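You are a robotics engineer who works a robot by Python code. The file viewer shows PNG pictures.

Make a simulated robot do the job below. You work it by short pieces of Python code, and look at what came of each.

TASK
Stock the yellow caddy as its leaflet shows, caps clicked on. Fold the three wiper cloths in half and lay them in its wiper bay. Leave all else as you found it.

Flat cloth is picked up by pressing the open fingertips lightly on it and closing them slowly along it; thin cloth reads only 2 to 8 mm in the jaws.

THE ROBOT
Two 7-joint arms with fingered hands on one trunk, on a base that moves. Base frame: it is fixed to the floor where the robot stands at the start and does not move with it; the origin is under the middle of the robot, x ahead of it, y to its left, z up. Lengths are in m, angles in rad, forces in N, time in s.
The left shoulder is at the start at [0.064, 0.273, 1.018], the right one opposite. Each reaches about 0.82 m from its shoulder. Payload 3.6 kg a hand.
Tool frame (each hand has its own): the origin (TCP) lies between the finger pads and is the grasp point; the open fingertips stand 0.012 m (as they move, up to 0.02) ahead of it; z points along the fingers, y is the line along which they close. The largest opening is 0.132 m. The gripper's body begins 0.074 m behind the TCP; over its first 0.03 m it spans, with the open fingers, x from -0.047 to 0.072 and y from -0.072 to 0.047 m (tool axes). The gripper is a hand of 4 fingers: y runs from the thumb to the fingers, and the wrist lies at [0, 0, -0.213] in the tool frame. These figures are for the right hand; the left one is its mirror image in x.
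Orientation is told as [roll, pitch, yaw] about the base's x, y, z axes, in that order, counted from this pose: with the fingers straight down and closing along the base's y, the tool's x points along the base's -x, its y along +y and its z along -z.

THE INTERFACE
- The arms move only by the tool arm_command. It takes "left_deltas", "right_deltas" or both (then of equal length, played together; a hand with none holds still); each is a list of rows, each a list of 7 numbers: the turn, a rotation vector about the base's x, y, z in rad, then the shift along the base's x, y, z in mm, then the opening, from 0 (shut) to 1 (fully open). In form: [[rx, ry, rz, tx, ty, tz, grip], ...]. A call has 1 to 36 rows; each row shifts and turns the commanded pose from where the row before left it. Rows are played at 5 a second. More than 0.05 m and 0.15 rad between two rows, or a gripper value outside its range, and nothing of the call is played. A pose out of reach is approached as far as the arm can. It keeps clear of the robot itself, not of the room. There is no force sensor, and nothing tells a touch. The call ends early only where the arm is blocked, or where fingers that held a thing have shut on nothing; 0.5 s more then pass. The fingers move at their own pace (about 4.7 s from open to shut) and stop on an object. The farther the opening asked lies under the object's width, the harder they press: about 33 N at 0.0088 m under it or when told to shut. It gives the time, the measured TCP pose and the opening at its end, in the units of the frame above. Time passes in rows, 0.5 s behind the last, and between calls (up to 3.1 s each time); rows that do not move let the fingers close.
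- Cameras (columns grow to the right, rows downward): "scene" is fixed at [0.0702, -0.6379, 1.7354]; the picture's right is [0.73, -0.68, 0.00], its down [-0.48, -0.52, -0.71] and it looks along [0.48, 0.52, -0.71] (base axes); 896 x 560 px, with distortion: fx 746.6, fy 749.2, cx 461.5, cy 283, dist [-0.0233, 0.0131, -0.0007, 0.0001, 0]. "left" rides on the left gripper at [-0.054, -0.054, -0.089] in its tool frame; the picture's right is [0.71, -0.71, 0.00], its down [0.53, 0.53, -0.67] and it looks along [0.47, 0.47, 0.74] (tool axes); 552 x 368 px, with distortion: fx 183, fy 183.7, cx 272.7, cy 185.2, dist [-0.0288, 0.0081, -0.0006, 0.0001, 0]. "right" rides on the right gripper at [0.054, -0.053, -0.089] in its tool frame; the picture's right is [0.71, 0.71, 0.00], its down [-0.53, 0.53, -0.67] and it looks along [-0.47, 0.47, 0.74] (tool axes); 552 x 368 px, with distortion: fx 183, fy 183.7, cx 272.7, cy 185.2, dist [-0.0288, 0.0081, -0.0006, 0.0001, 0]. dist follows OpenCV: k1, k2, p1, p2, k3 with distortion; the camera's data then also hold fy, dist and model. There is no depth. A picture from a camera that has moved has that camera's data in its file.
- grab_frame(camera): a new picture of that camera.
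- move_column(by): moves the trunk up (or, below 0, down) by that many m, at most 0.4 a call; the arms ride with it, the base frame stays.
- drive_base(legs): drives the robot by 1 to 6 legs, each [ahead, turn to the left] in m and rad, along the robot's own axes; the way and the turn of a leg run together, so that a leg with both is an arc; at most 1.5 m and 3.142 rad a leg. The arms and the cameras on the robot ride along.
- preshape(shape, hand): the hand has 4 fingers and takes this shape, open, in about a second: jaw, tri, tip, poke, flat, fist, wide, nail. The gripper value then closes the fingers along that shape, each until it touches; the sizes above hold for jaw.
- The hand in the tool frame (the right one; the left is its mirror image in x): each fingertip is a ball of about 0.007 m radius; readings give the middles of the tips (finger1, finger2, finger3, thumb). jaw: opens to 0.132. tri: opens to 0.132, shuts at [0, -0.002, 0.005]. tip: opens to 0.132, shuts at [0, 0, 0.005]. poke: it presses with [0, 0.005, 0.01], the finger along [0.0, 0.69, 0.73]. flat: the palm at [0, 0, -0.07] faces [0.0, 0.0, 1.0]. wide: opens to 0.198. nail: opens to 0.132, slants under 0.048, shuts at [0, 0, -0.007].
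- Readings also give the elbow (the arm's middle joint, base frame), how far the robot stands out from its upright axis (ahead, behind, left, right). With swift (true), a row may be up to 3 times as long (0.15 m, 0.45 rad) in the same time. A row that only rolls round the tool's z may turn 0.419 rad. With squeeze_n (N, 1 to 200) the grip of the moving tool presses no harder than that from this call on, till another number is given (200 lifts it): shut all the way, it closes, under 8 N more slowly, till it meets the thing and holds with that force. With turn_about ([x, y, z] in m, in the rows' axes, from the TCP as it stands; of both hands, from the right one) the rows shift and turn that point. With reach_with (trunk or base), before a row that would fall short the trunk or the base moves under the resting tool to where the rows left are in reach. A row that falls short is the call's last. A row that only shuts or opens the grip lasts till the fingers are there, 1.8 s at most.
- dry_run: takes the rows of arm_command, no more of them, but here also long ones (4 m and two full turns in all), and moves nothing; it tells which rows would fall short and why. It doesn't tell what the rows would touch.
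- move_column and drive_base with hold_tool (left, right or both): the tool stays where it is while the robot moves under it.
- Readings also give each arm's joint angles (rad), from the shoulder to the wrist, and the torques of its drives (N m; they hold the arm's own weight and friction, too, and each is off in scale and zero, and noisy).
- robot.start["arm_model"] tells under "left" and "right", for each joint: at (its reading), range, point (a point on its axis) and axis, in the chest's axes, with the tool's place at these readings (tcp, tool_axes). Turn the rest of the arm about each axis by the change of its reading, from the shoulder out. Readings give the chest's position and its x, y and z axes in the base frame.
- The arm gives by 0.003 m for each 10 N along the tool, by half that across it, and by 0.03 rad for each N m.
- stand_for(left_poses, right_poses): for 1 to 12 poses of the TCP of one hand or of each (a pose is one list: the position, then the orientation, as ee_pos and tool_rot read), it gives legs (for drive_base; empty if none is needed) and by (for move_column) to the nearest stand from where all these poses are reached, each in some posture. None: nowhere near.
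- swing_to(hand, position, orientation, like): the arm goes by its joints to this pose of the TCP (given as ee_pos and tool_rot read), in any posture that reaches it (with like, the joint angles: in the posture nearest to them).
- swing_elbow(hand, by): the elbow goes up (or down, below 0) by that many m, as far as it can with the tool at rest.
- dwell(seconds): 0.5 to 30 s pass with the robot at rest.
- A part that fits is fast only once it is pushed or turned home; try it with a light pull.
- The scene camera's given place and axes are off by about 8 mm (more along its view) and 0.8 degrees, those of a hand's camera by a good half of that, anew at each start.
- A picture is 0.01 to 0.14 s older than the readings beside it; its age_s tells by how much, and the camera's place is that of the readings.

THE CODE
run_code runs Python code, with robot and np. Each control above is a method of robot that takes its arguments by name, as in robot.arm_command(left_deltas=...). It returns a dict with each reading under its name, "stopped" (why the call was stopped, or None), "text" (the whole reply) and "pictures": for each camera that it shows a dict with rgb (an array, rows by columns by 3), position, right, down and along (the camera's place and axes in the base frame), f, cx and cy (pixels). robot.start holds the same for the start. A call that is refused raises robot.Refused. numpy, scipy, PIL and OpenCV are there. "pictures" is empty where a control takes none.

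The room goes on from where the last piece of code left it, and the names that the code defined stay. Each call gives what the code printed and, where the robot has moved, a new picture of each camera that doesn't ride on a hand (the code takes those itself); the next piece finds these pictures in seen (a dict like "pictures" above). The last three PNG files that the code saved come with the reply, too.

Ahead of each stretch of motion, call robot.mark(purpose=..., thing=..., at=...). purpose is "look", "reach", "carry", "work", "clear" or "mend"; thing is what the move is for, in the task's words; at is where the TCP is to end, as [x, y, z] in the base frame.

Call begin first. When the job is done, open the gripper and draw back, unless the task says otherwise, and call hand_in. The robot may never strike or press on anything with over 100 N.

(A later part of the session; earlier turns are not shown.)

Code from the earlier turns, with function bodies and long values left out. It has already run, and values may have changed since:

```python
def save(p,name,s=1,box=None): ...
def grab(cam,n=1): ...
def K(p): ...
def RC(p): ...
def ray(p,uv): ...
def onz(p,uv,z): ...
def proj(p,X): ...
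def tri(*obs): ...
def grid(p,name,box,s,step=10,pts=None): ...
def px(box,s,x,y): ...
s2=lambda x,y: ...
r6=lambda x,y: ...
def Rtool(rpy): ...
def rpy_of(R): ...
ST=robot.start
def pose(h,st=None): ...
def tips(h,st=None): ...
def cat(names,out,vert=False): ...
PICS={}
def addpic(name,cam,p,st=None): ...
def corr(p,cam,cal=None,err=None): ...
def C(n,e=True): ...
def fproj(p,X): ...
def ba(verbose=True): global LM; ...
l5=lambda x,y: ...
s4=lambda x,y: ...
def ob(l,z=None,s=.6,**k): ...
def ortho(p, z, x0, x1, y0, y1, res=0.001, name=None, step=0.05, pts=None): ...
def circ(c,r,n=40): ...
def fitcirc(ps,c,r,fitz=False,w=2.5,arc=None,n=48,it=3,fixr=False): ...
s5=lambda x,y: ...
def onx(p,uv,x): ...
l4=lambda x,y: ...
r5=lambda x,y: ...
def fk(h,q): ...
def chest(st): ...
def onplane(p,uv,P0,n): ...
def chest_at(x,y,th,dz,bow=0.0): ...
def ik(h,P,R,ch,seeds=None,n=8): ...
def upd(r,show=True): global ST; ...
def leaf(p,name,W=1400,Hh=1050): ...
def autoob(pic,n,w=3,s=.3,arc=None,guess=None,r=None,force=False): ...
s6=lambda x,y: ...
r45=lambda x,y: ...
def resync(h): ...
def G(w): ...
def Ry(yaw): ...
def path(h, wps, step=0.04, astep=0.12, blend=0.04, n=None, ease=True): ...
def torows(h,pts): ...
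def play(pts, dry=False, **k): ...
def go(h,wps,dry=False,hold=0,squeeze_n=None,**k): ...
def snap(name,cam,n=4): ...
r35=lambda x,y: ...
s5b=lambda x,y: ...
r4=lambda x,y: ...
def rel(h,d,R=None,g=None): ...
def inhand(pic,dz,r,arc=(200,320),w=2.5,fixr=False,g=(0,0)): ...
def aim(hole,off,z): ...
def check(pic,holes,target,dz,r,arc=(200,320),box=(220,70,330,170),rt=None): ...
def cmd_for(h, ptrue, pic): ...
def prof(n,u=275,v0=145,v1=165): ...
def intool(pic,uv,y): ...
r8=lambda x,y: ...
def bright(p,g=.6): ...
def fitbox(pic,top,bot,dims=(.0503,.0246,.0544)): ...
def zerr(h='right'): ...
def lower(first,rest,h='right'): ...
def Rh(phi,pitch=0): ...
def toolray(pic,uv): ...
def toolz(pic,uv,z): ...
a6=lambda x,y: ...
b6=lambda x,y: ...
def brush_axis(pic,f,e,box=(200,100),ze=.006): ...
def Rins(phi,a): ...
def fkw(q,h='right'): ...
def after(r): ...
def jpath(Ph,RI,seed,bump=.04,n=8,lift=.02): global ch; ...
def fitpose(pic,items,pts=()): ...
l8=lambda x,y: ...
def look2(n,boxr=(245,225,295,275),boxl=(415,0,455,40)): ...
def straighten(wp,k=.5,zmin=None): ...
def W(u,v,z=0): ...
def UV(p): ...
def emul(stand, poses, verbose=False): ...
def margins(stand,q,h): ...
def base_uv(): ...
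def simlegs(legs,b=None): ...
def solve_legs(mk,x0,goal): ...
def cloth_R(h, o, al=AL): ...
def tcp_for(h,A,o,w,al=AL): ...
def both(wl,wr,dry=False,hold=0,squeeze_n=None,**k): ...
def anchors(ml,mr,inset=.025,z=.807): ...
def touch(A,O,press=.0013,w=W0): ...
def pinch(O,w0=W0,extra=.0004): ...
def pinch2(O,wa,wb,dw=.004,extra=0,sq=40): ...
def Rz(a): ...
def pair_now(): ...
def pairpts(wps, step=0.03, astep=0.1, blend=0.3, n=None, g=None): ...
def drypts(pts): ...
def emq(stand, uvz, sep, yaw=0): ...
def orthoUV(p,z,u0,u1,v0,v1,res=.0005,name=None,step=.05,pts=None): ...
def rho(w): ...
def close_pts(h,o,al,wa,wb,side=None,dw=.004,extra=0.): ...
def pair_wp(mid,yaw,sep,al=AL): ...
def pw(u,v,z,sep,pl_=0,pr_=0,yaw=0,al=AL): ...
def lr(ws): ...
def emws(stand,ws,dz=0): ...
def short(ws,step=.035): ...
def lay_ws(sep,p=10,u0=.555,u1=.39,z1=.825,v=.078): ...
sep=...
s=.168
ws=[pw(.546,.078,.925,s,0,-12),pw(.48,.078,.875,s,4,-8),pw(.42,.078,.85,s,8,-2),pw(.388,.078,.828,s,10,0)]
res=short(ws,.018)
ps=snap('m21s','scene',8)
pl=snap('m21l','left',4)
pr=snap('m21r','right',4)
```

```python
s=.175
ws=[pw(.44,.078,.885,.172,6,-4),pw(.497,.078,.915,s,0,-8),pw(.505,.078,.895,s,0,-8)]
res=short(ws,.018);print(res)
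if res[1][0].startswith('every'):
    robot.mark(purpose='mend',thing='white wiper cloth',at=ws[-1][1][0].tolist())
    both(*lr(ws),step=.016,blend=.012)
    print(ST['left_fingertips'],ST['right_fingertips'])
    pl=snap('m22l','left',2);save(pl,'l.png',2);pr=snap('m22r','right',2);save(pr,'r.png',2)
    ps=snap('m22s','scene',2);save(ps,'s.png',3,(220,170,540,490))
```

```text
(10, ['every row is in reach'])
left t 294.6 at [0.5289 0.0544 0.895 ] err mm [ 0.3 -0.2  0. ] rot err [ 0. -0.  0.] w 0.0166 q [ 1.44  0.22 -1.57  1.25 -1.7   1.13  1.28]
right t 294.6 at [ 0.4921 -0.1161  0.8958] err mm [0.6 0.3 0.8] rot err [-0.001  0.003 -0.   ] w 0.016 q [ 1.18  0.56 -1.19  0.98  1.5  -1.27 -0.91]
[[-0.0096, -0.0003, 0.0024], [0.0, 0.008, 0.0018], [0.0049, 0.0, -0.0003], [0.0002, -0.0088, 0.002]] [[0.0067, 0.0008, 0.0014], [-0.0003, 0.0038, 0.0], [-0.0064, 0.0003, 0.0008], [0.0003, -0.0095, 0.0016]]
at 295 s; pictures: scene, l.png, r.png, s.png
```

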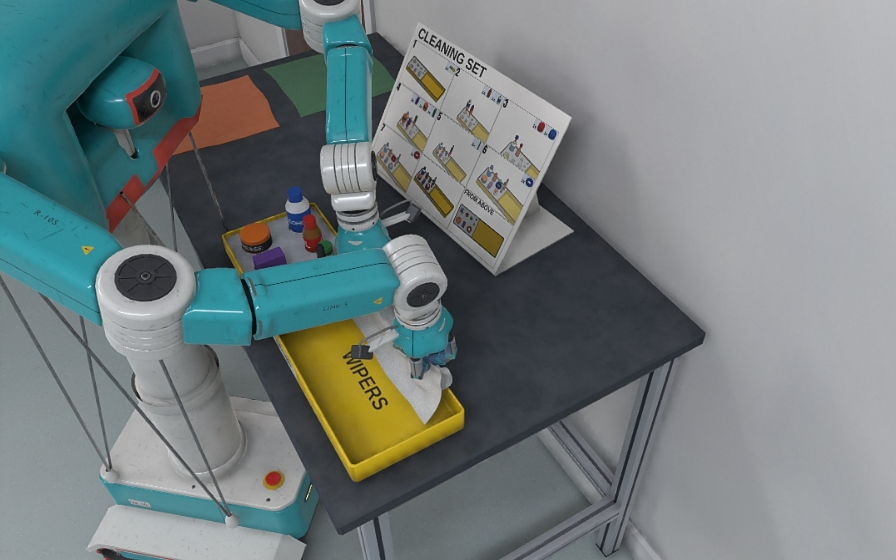

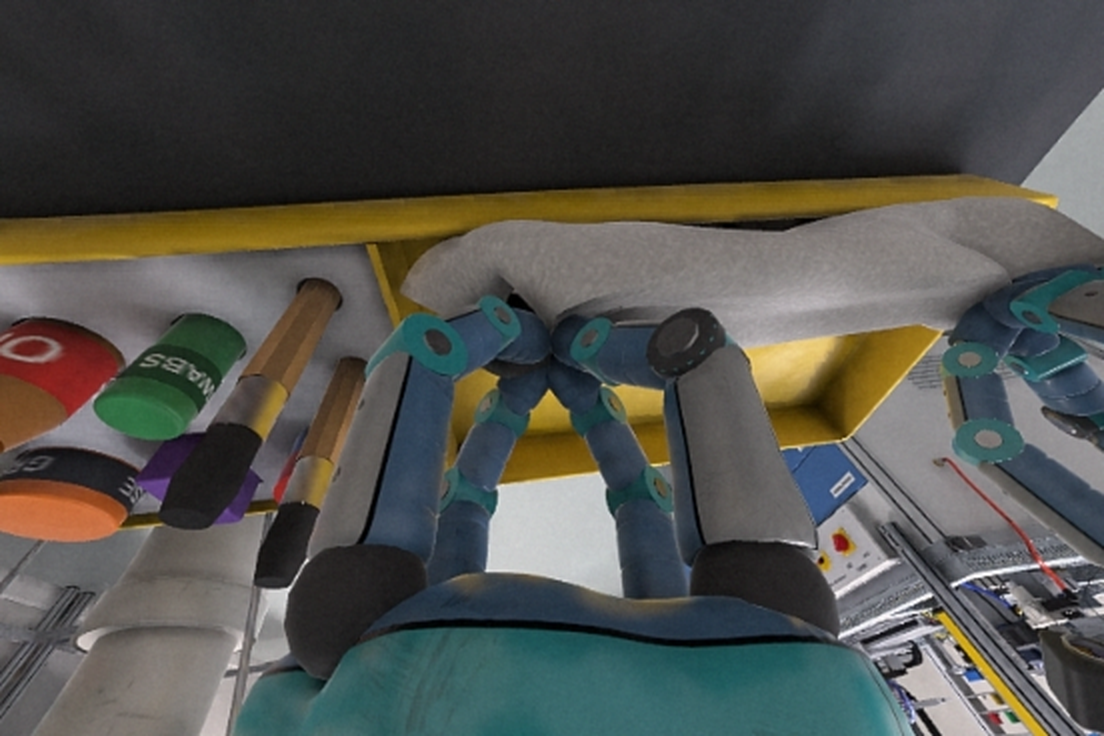

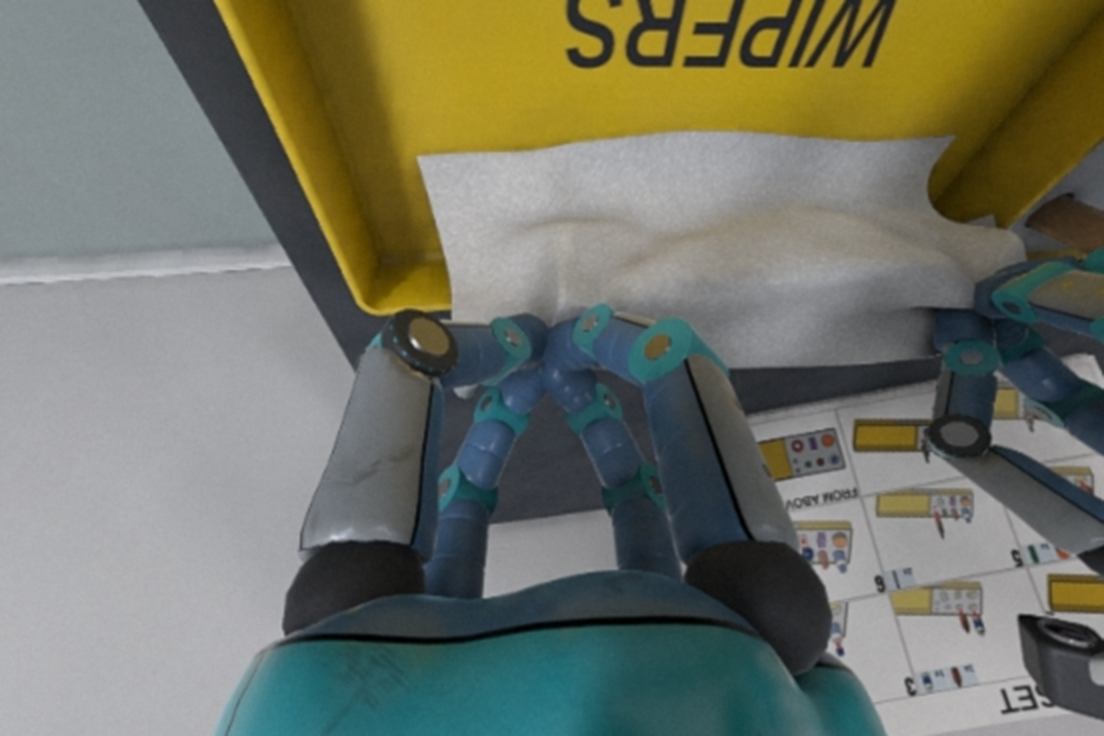

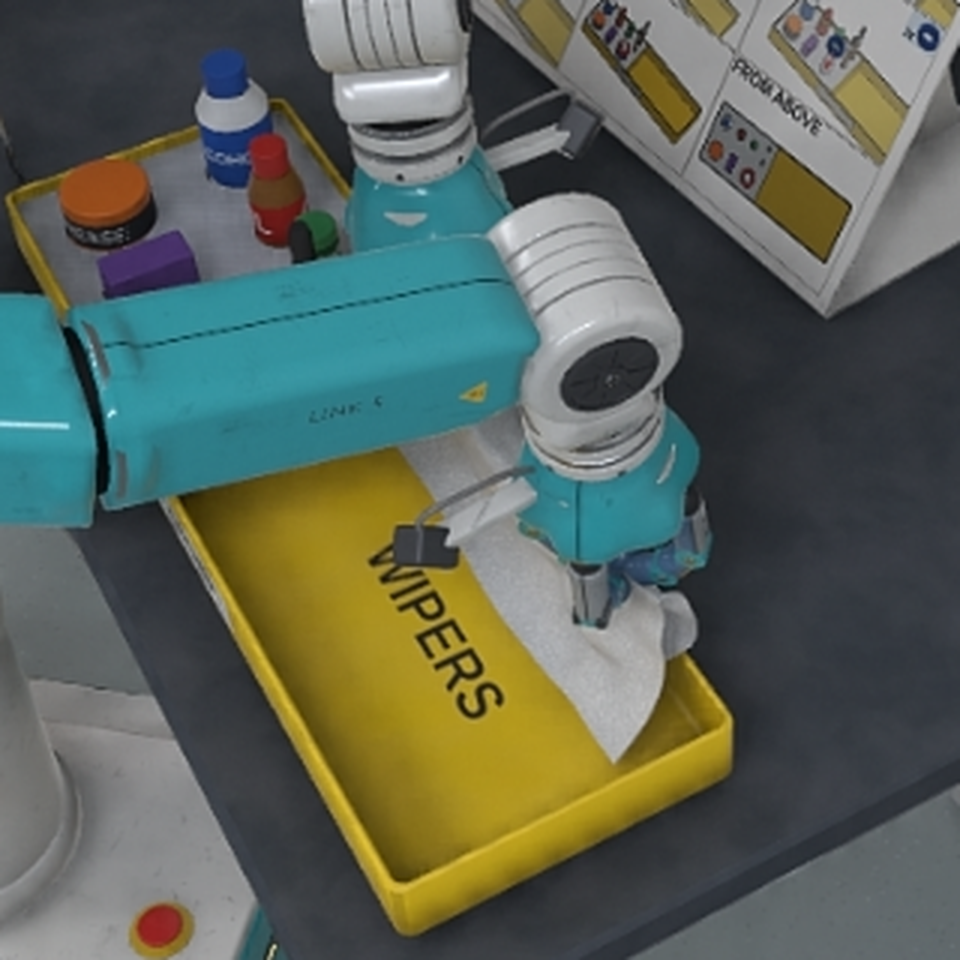

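```python
s=.175
ws=[pw(.485,.078,.945,s,2,-6),pw(.374,.078,.945,s,14,0)]
ws2=[pw(.376,.078,.922,s,14,0),pw(.41,.078,.902,s,10,-2),pw(.46,.078,.86,s,0,-8),pw(.49,.078,.83,s,-8,-10)]
res=short(ws+ws2,.02);print(res)
if res[1][0].startswith('every'):
    robot.mark(purpose='mend',thing='white wiper cloth',at=ws[-1][1][0].tolist())
    both(*lr(ws),step=.018,blend=.02)
    print(ST['left_fingertips'],ST['right_fingertips'])
    pl=snap('m23l','left',1);save(pl,'l.png',2);pr=snap('m23r','right',1);save(pr,'r.png',2)
    ps=snap('m23s','scene',1);save(ps,'s.png',3,(220,170,540,490))
```

```text
(17, ['every row is in reach'])
left t 297.1 at [0.3996 0.0823 0.9453] err mm [-1.  -0.1  0.3] rot err [ 0.001  0.002 -0.001] w 0.0166 q [ 1.47  0.13 -1.44  1.38 -1.59  1.14  1.45]
right t 297.1 at [ 0.3638 -0.088   0.9456] err mm [0.3 0.6 0.6] rot err [-0.004 -0.002 -0.003] w 0.016 q [ 1.12  0.96 -1.18  1.57  1.55 -1.42 -0.7 ]
[[-0.0096, -0.0003, 0.0024], [0.0, 0.008, 0.0018], [0.0049, 0.0, -0.0003], [0.0002, -0.0088, 0.002]] [[0.0067, 0.0008, 0.0014], [-0.0003, 0.0038, 0.0], [-0.0064, 0.0003, 0.0008], [0.0003, -0.0095, 0.0016]]
at 298 s; pictures: scene, l.png, r.png, s.png
```

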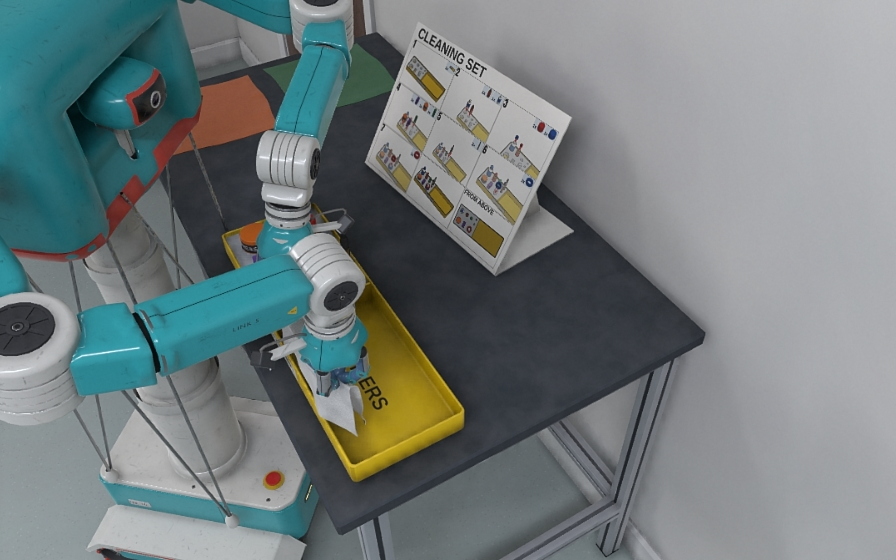

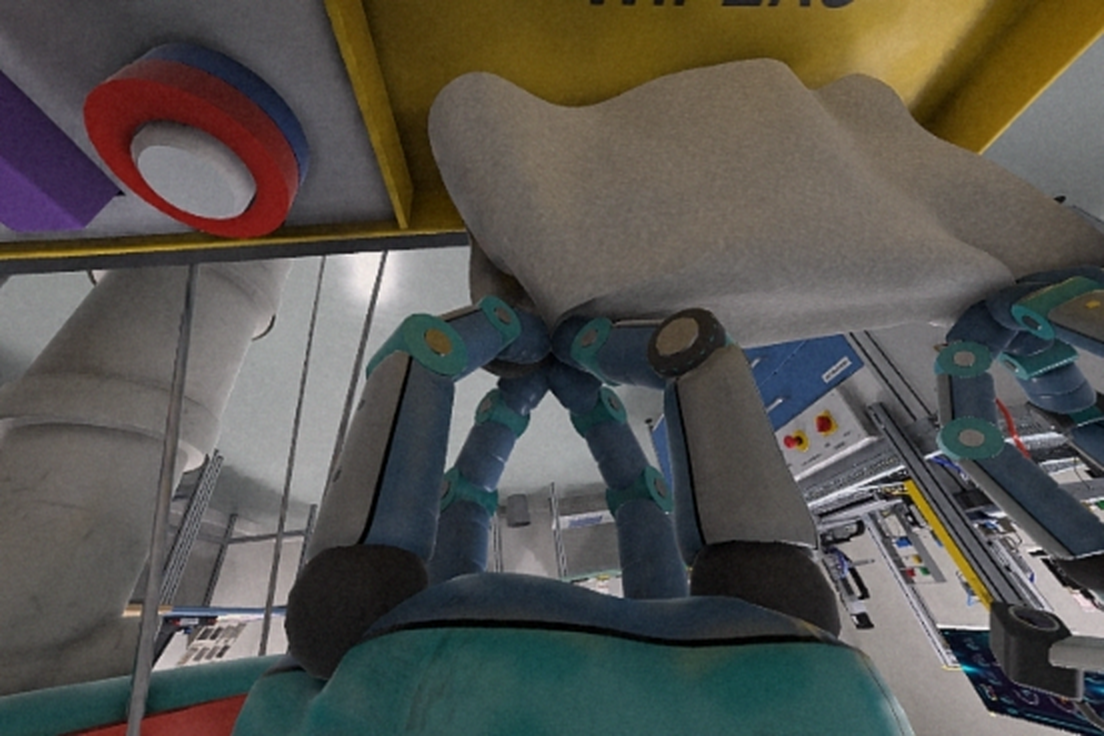

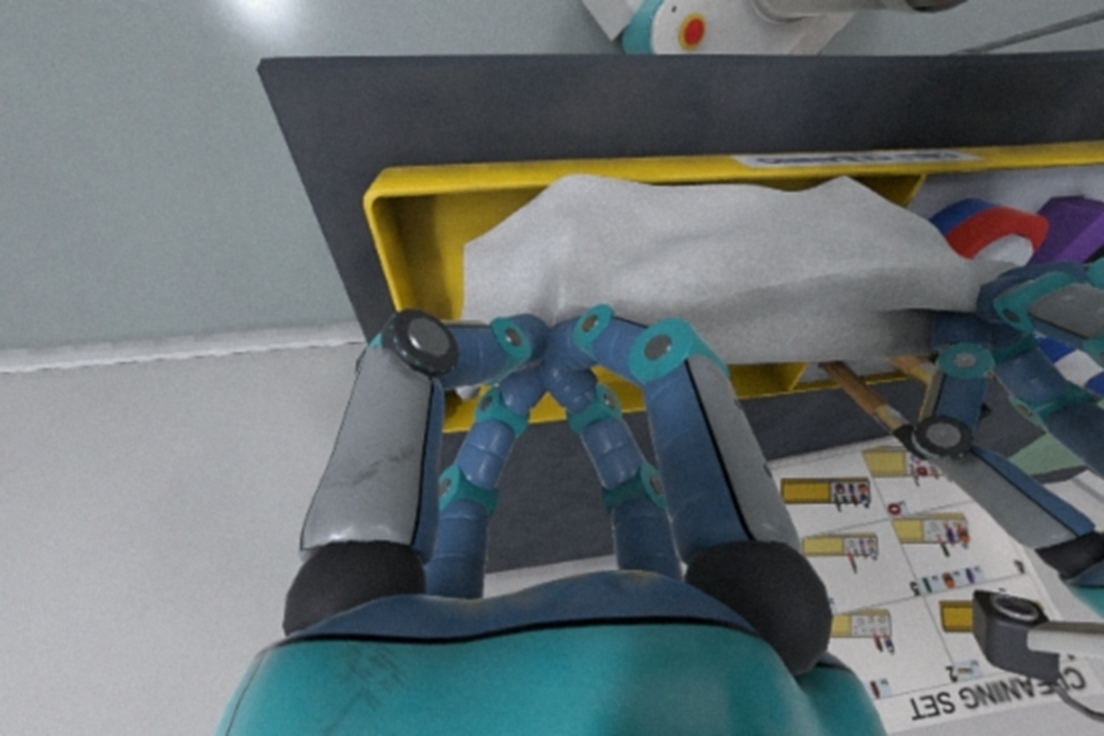

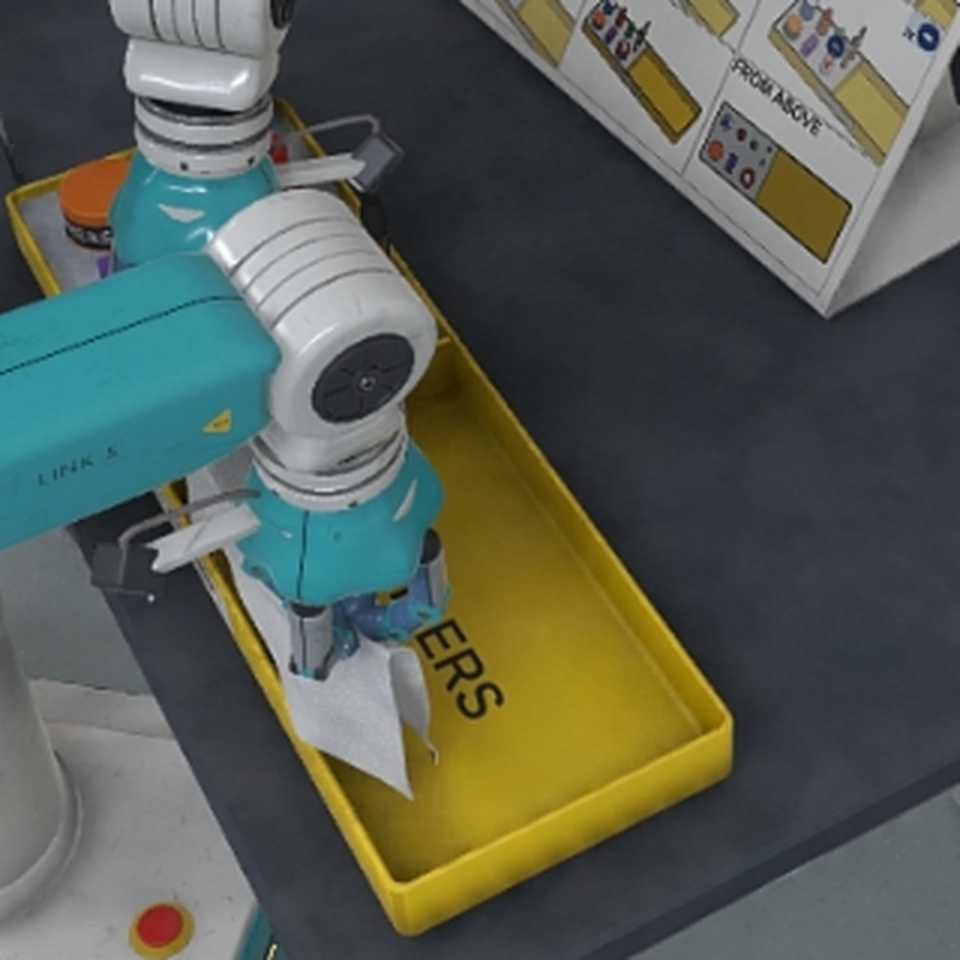

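```python
ws2=[pw(.378,.078,.925,s,14,0),pw(.415,.078,.905,s,10,-2),pw(.465,.078,.862,s,0,-8),pw(.49,.078,.83,s,-8,-10)]
robot.mark(purpose='carry',thing='white wiper cloth',at=ws2[-1][1][0].tolist())
both(*lr(ws2),step=.014,blend=.015)
print(ST['left_fingertips'],ST['right_fingertips'])
pl=snap('m24l','left',2);pr=snap('m24r','right',2);save(pr,'r.png',2);save(pl,'l.png',2)
ps=snap('m24s','scene',4);orthoUV(ps,.806,.33,.56,-.10,.26,.0004,'s.png')
```

```text
left t 301.3 at [0.5134 0.0578 0.8305] err mm [-0.6  0.   0.5] rot err [0.001 0.002 0.   ] w 0.0166 q [ 1.39  0.06 -1.71  1.14 -1.86  1.08  1.4 ]
right t 301.3 at [ 0.4763 -0.1129  0.8308] err mm [-0.5  0.4  0.8] rot err [-0.005  0.001 -0.001] w 0.016 q [ 1.06  0.54 -1.18  0.96  1.43 -1.14 -0.96]
[[-0.0096, -0.0003, 0.0024], [0.0, 0.008, 0.0018], [0.0052, 0.0001, 0.0013], [0.0002, -0.0088, 0.002]] [[0.0067, 0.0008, 0.0014], [-0.0003, 0.0038, 0.0], [-0.0064, 0.0003, 0.0008], [0.0003, -0.0095, 0.0016]]
at 301 s; pictures: scene, r.png, l.png, s.png
```

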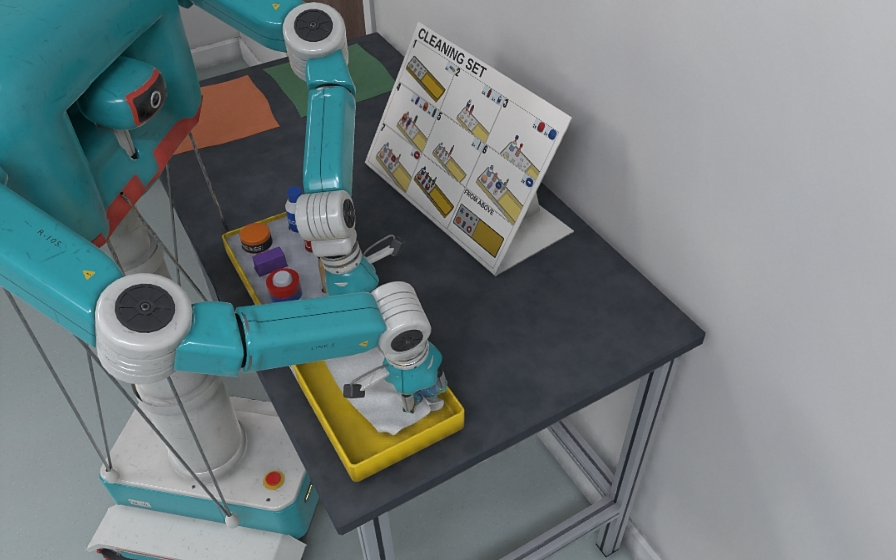

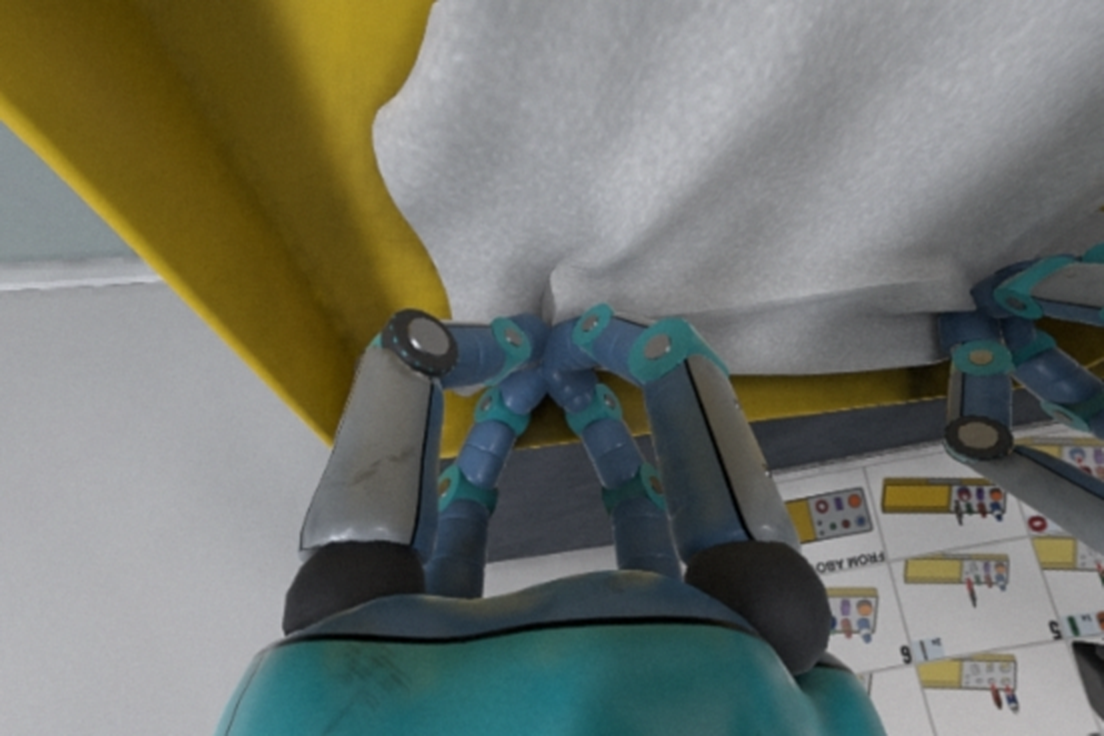

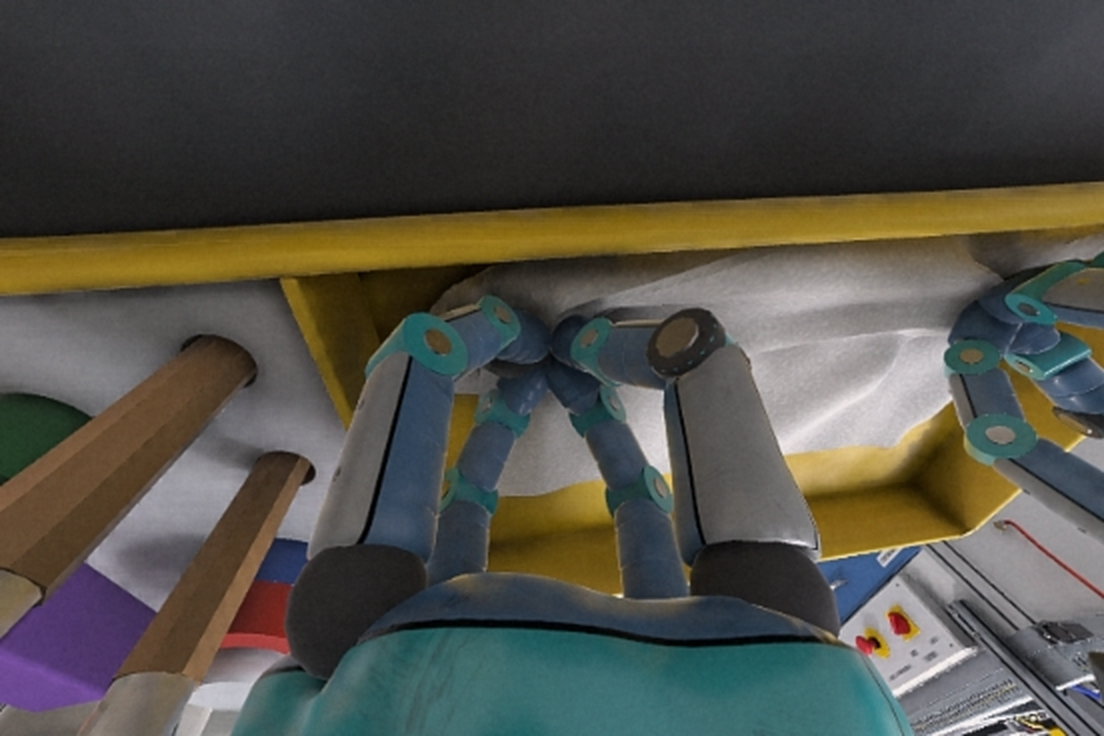

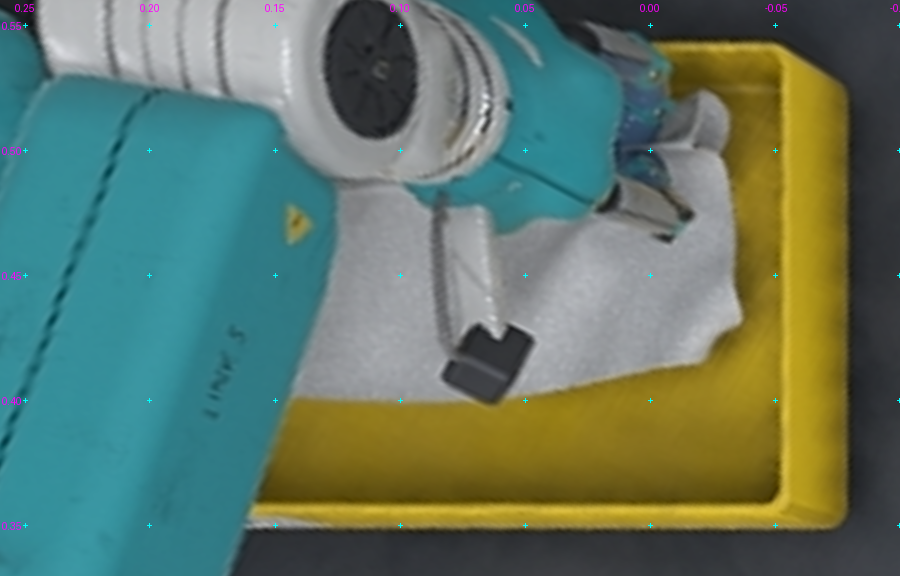

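```python
p=C('m22r');st=PICS['m22r']['st']
for px in[(418,157),(700,131),(953,137)]:
    print(UV(onz(p,(px[0]/2,px[1]/2),.806)))
print(UV(pose('right',st)[0]),UV(pose('left',st)[0]))
save(C('m19s'),'a.png',8,(380,230,490,365));save(C('m23s'),'b.png',8,(290,330,400,450))
ps=snap('m25s','scene',8);save(ps,'c.png',7,(320,330,470,450))
```

```text
[ 0.4765 -0.0505  0.806 ]
[0.4699 0.0679 0.806 ]
[0.4745 0.1978 0.806 ]
[ 0.5055 -0.009   0.8958] [0.5053 0.1654 0.895 ]
at 301 s; pictures: a.png, b.png, c.png
```

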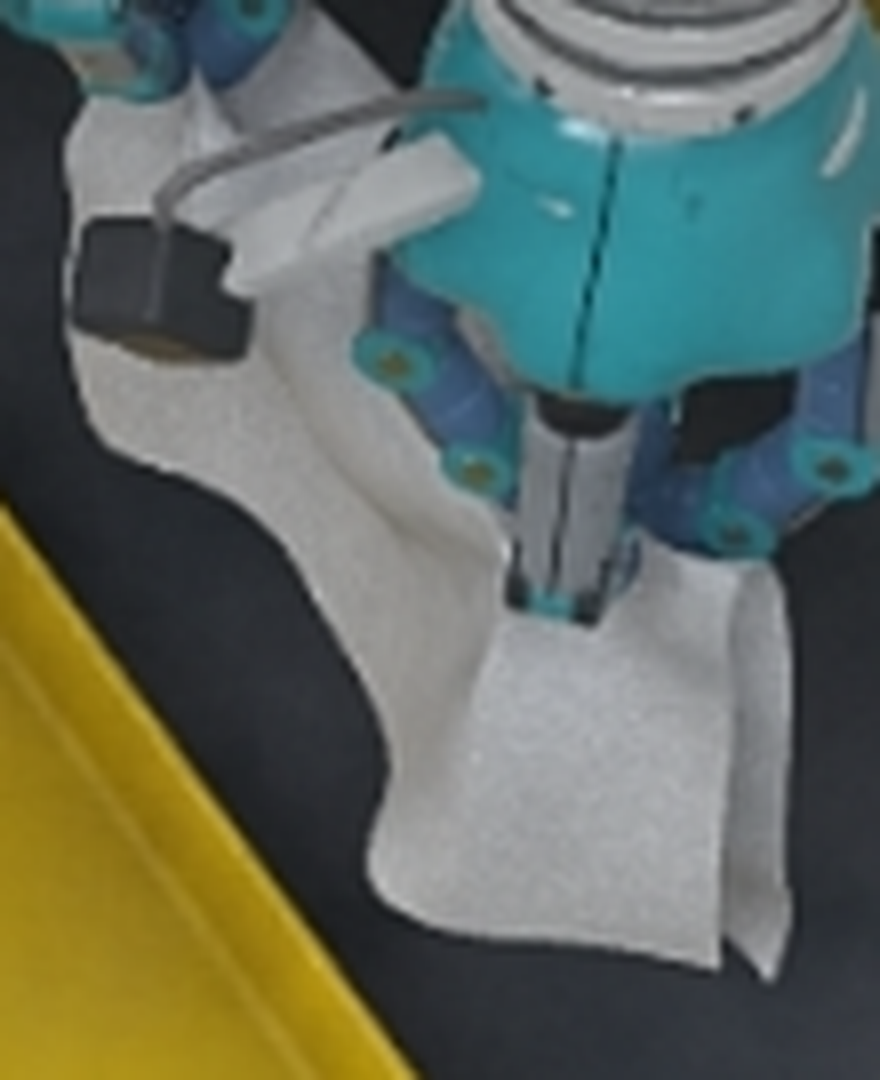

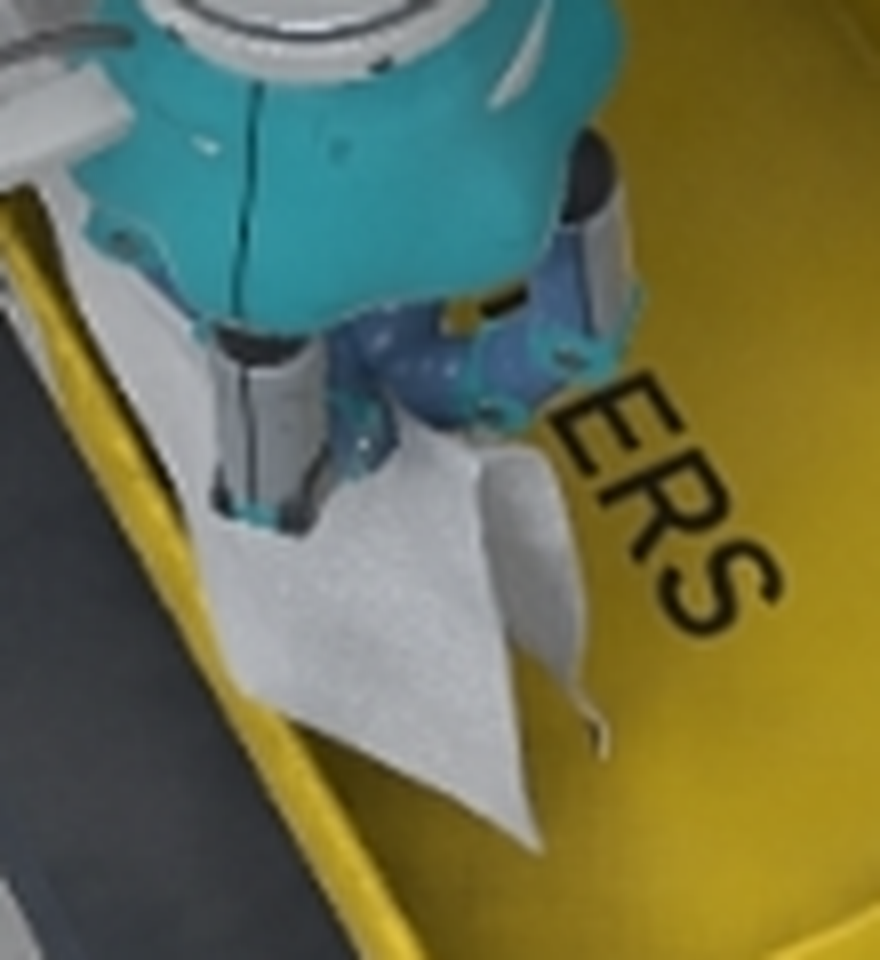

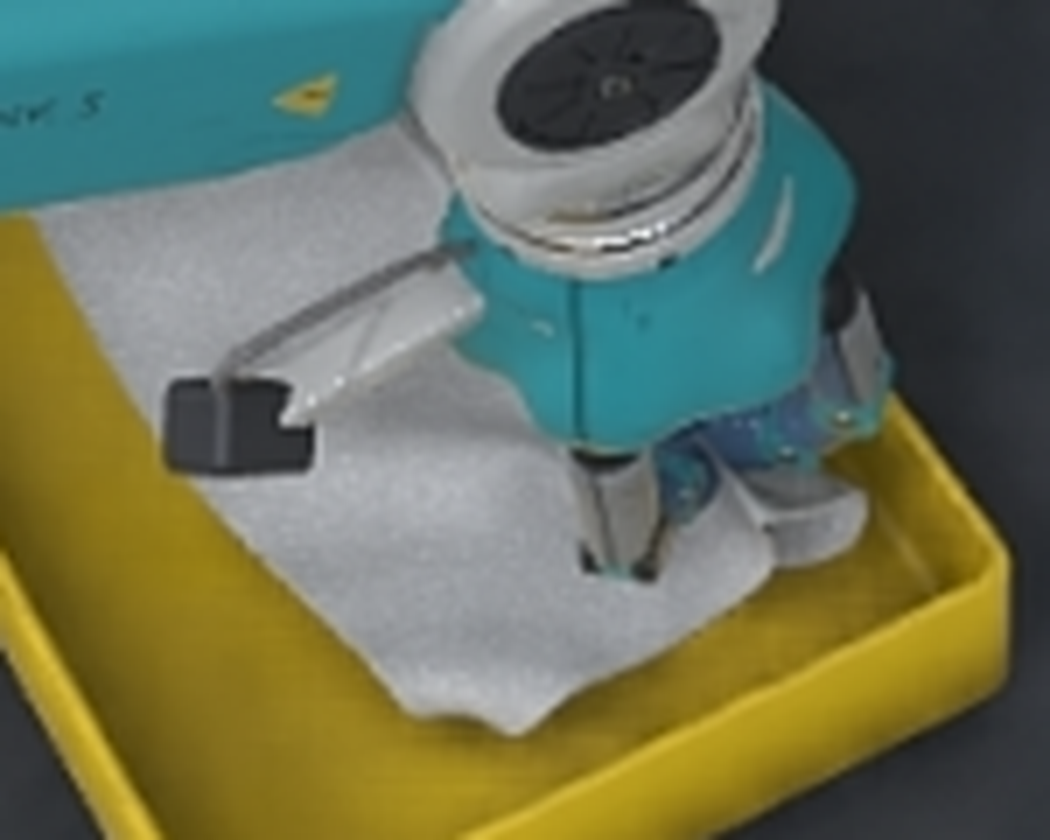

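```python
s=.175
wsA=[pw(.505,.078,.965,s,-10,-16),pw(.588,.078,.968,s,-12,-22),pw(.588,.078,.928,s,-12,-22)]
wsB=[pw(.56,.078,.885,s,-12,-20),pw(.525,.078,.866,s,-8,-15),pw(.48,.078,.845,s,-2,-10),pw(.43,.078,.833,s,5,-4),pw(.392,.078,.826,s,10,0)]
res=short(wsA+wsB,.025);print(res)
if res[1][0].startswith('every'):
    robot.mark(purpose='mend',thing='white wiper cloth',at=wsA[-1][1][0].tolist())
    both(*lr(wsA),step=.018,blend=.015)
    print(ST['left_fingertips'],ST['right_fingertips'])
    pl=snap('m26l','left',1);save(pl,'l.png',2);pr=snap('m26r','right',1);save(pr,'r.png',2)
    ps=snap('m26s','scene',1);save(ps,'s.png',3,(220,170,540,490))
```

```text
(20, ['every row is in reach'])
left t 304.7 at [0.6094 0.0363 0.9275] err mm [-0.3 -0.7 -0.5] rot err [0.002 0.    0.001] w 0.0166 q [ 1.52  0.29 -1.62  1.23 -1.77  1.18  1.24]
right t 304.7 at [ 0.5725 -0.1343  0.9282] err mm [-0.1 -0.3  0.2] rot err [-0.004  0.003  0.001] w 0.0157 q [ 1.23  0.42 -1.06  0.77  1.48 -1.12 -1.05]
[[-0.0096, -0.0003, 0.0024], [0.0, 0.008, 0.0018], [0.0052, 0.0001, 0.0013], [0.0002, -0.0088, 0.002]] [[0.0067, 0.0008, 0.0014], [-0.0003, 0.0038, 0.0], [-0.0051, -0.0005, 0.0008], [0.0003, -0.0095, 0.0016]]
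at 306 s; pictures: scene, l.png, r.png, s.png
```

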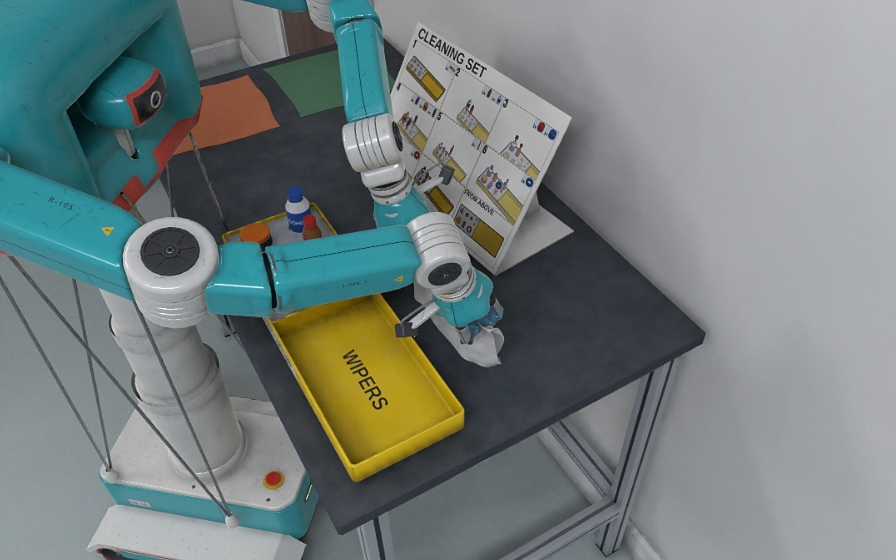

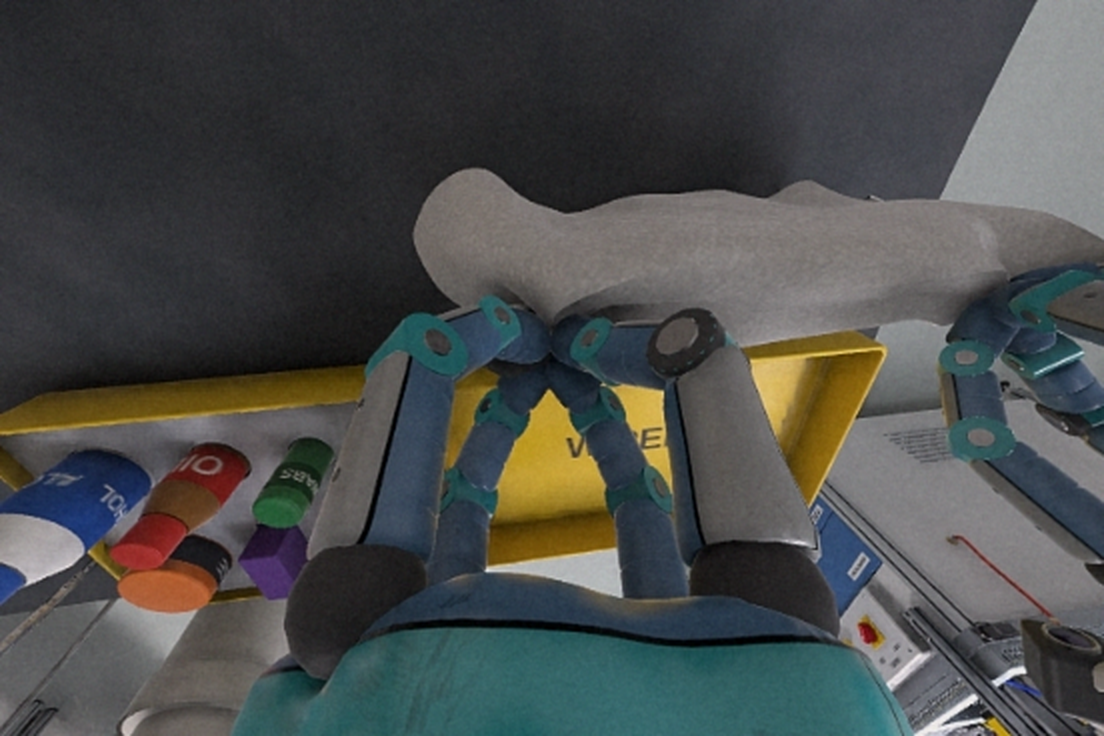

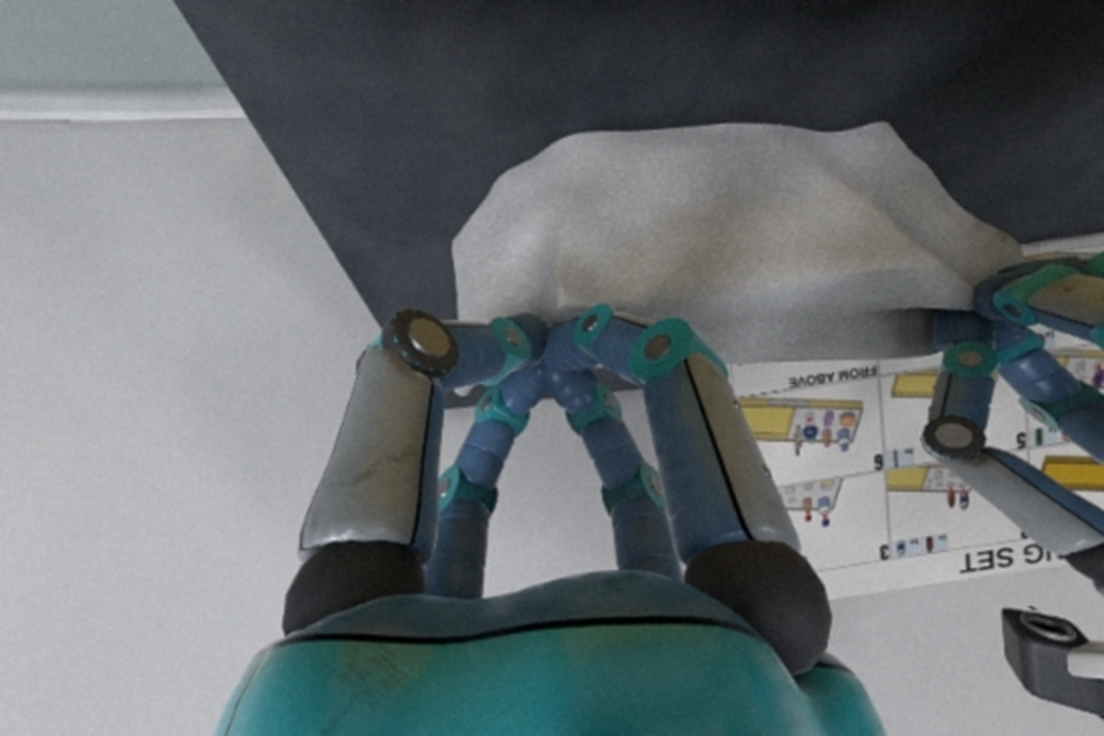

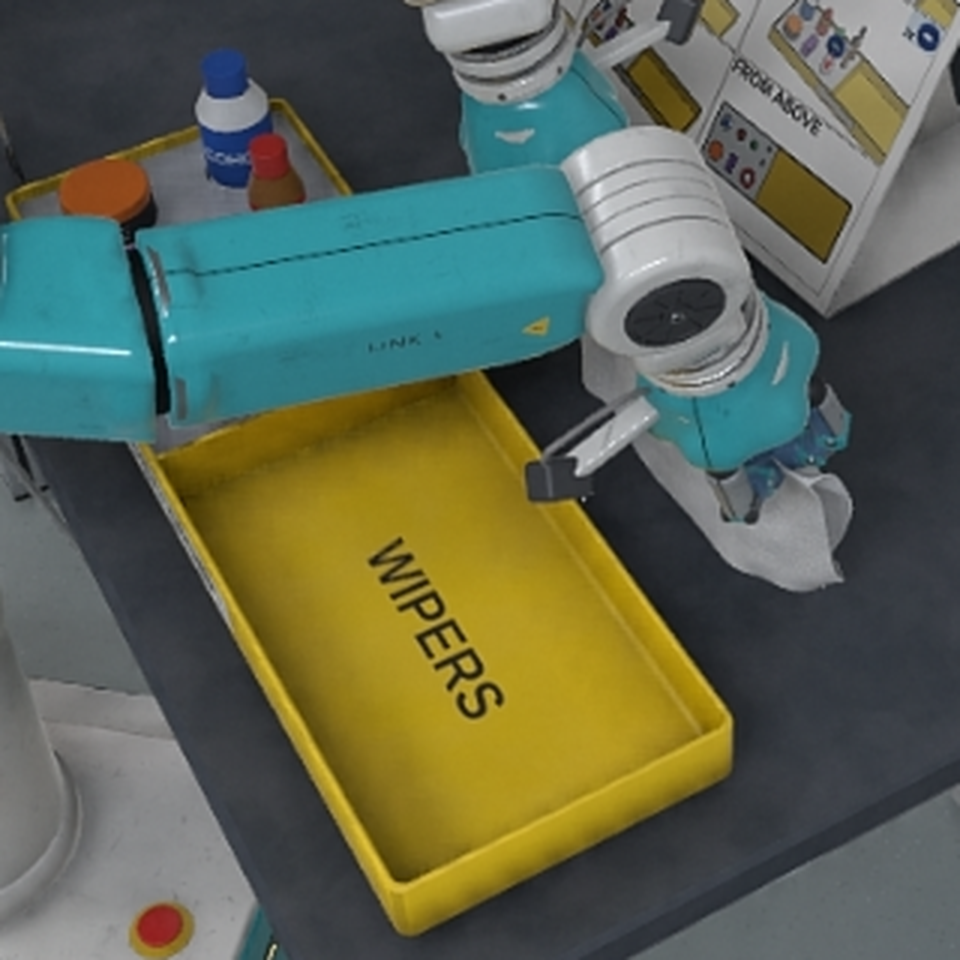

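```python
robot.mark(purpose='carry',thing='white wiper cloth',at=wsB[-1][1][0].tolist())
both(*lr(wsB),step=.014,blend=.015)
print(ST['left_fingertips'],ST['right_fingertips'])
pl=snap('m27l','left',2);pr=snap('m27r','right',2);save(pr,'r.png',2);save(pl,'l.png',2)
ps=snap('m27s','scene',4);orthoUV(ps,.806,.33,.56,-.10,.26,.0004,'s.png')
```

```text
left t 310.2 at [0.4179 0.0786 0.8261] err mm [-0.3  0.   0.1] rot err [ 0.002 -0.    -0.002] w 0.0166 q [ 1.28  0.01 -1.58  1.14 -1.74  1.02  1.34]
right t 310.2 at [ 0.38   -0.0925  0.8264] err mm [-1.1 -0.   0.4] rot err [-0.004  0.001 -0.001] w 0.0157 q [ 1.    0.75 -1.25  1.28  1.43 -1.25 -0.82]
[[-0.0096, -0.0003, 0.0024], [0.0, 0.008, 0.0018], [0.0048, -0.0002, 0.0003], [0.0002, -0.0088, 0.002]] [[0.0067, 0.0008, 0.0014], [-0.0003, 0.0038, 0.0], [-0.0051, -0.0005, 0.0008], [0.0003, -0.0095, 0.0016]]
at 310 s; pictures: scene, r.png, l.png, s.png
```

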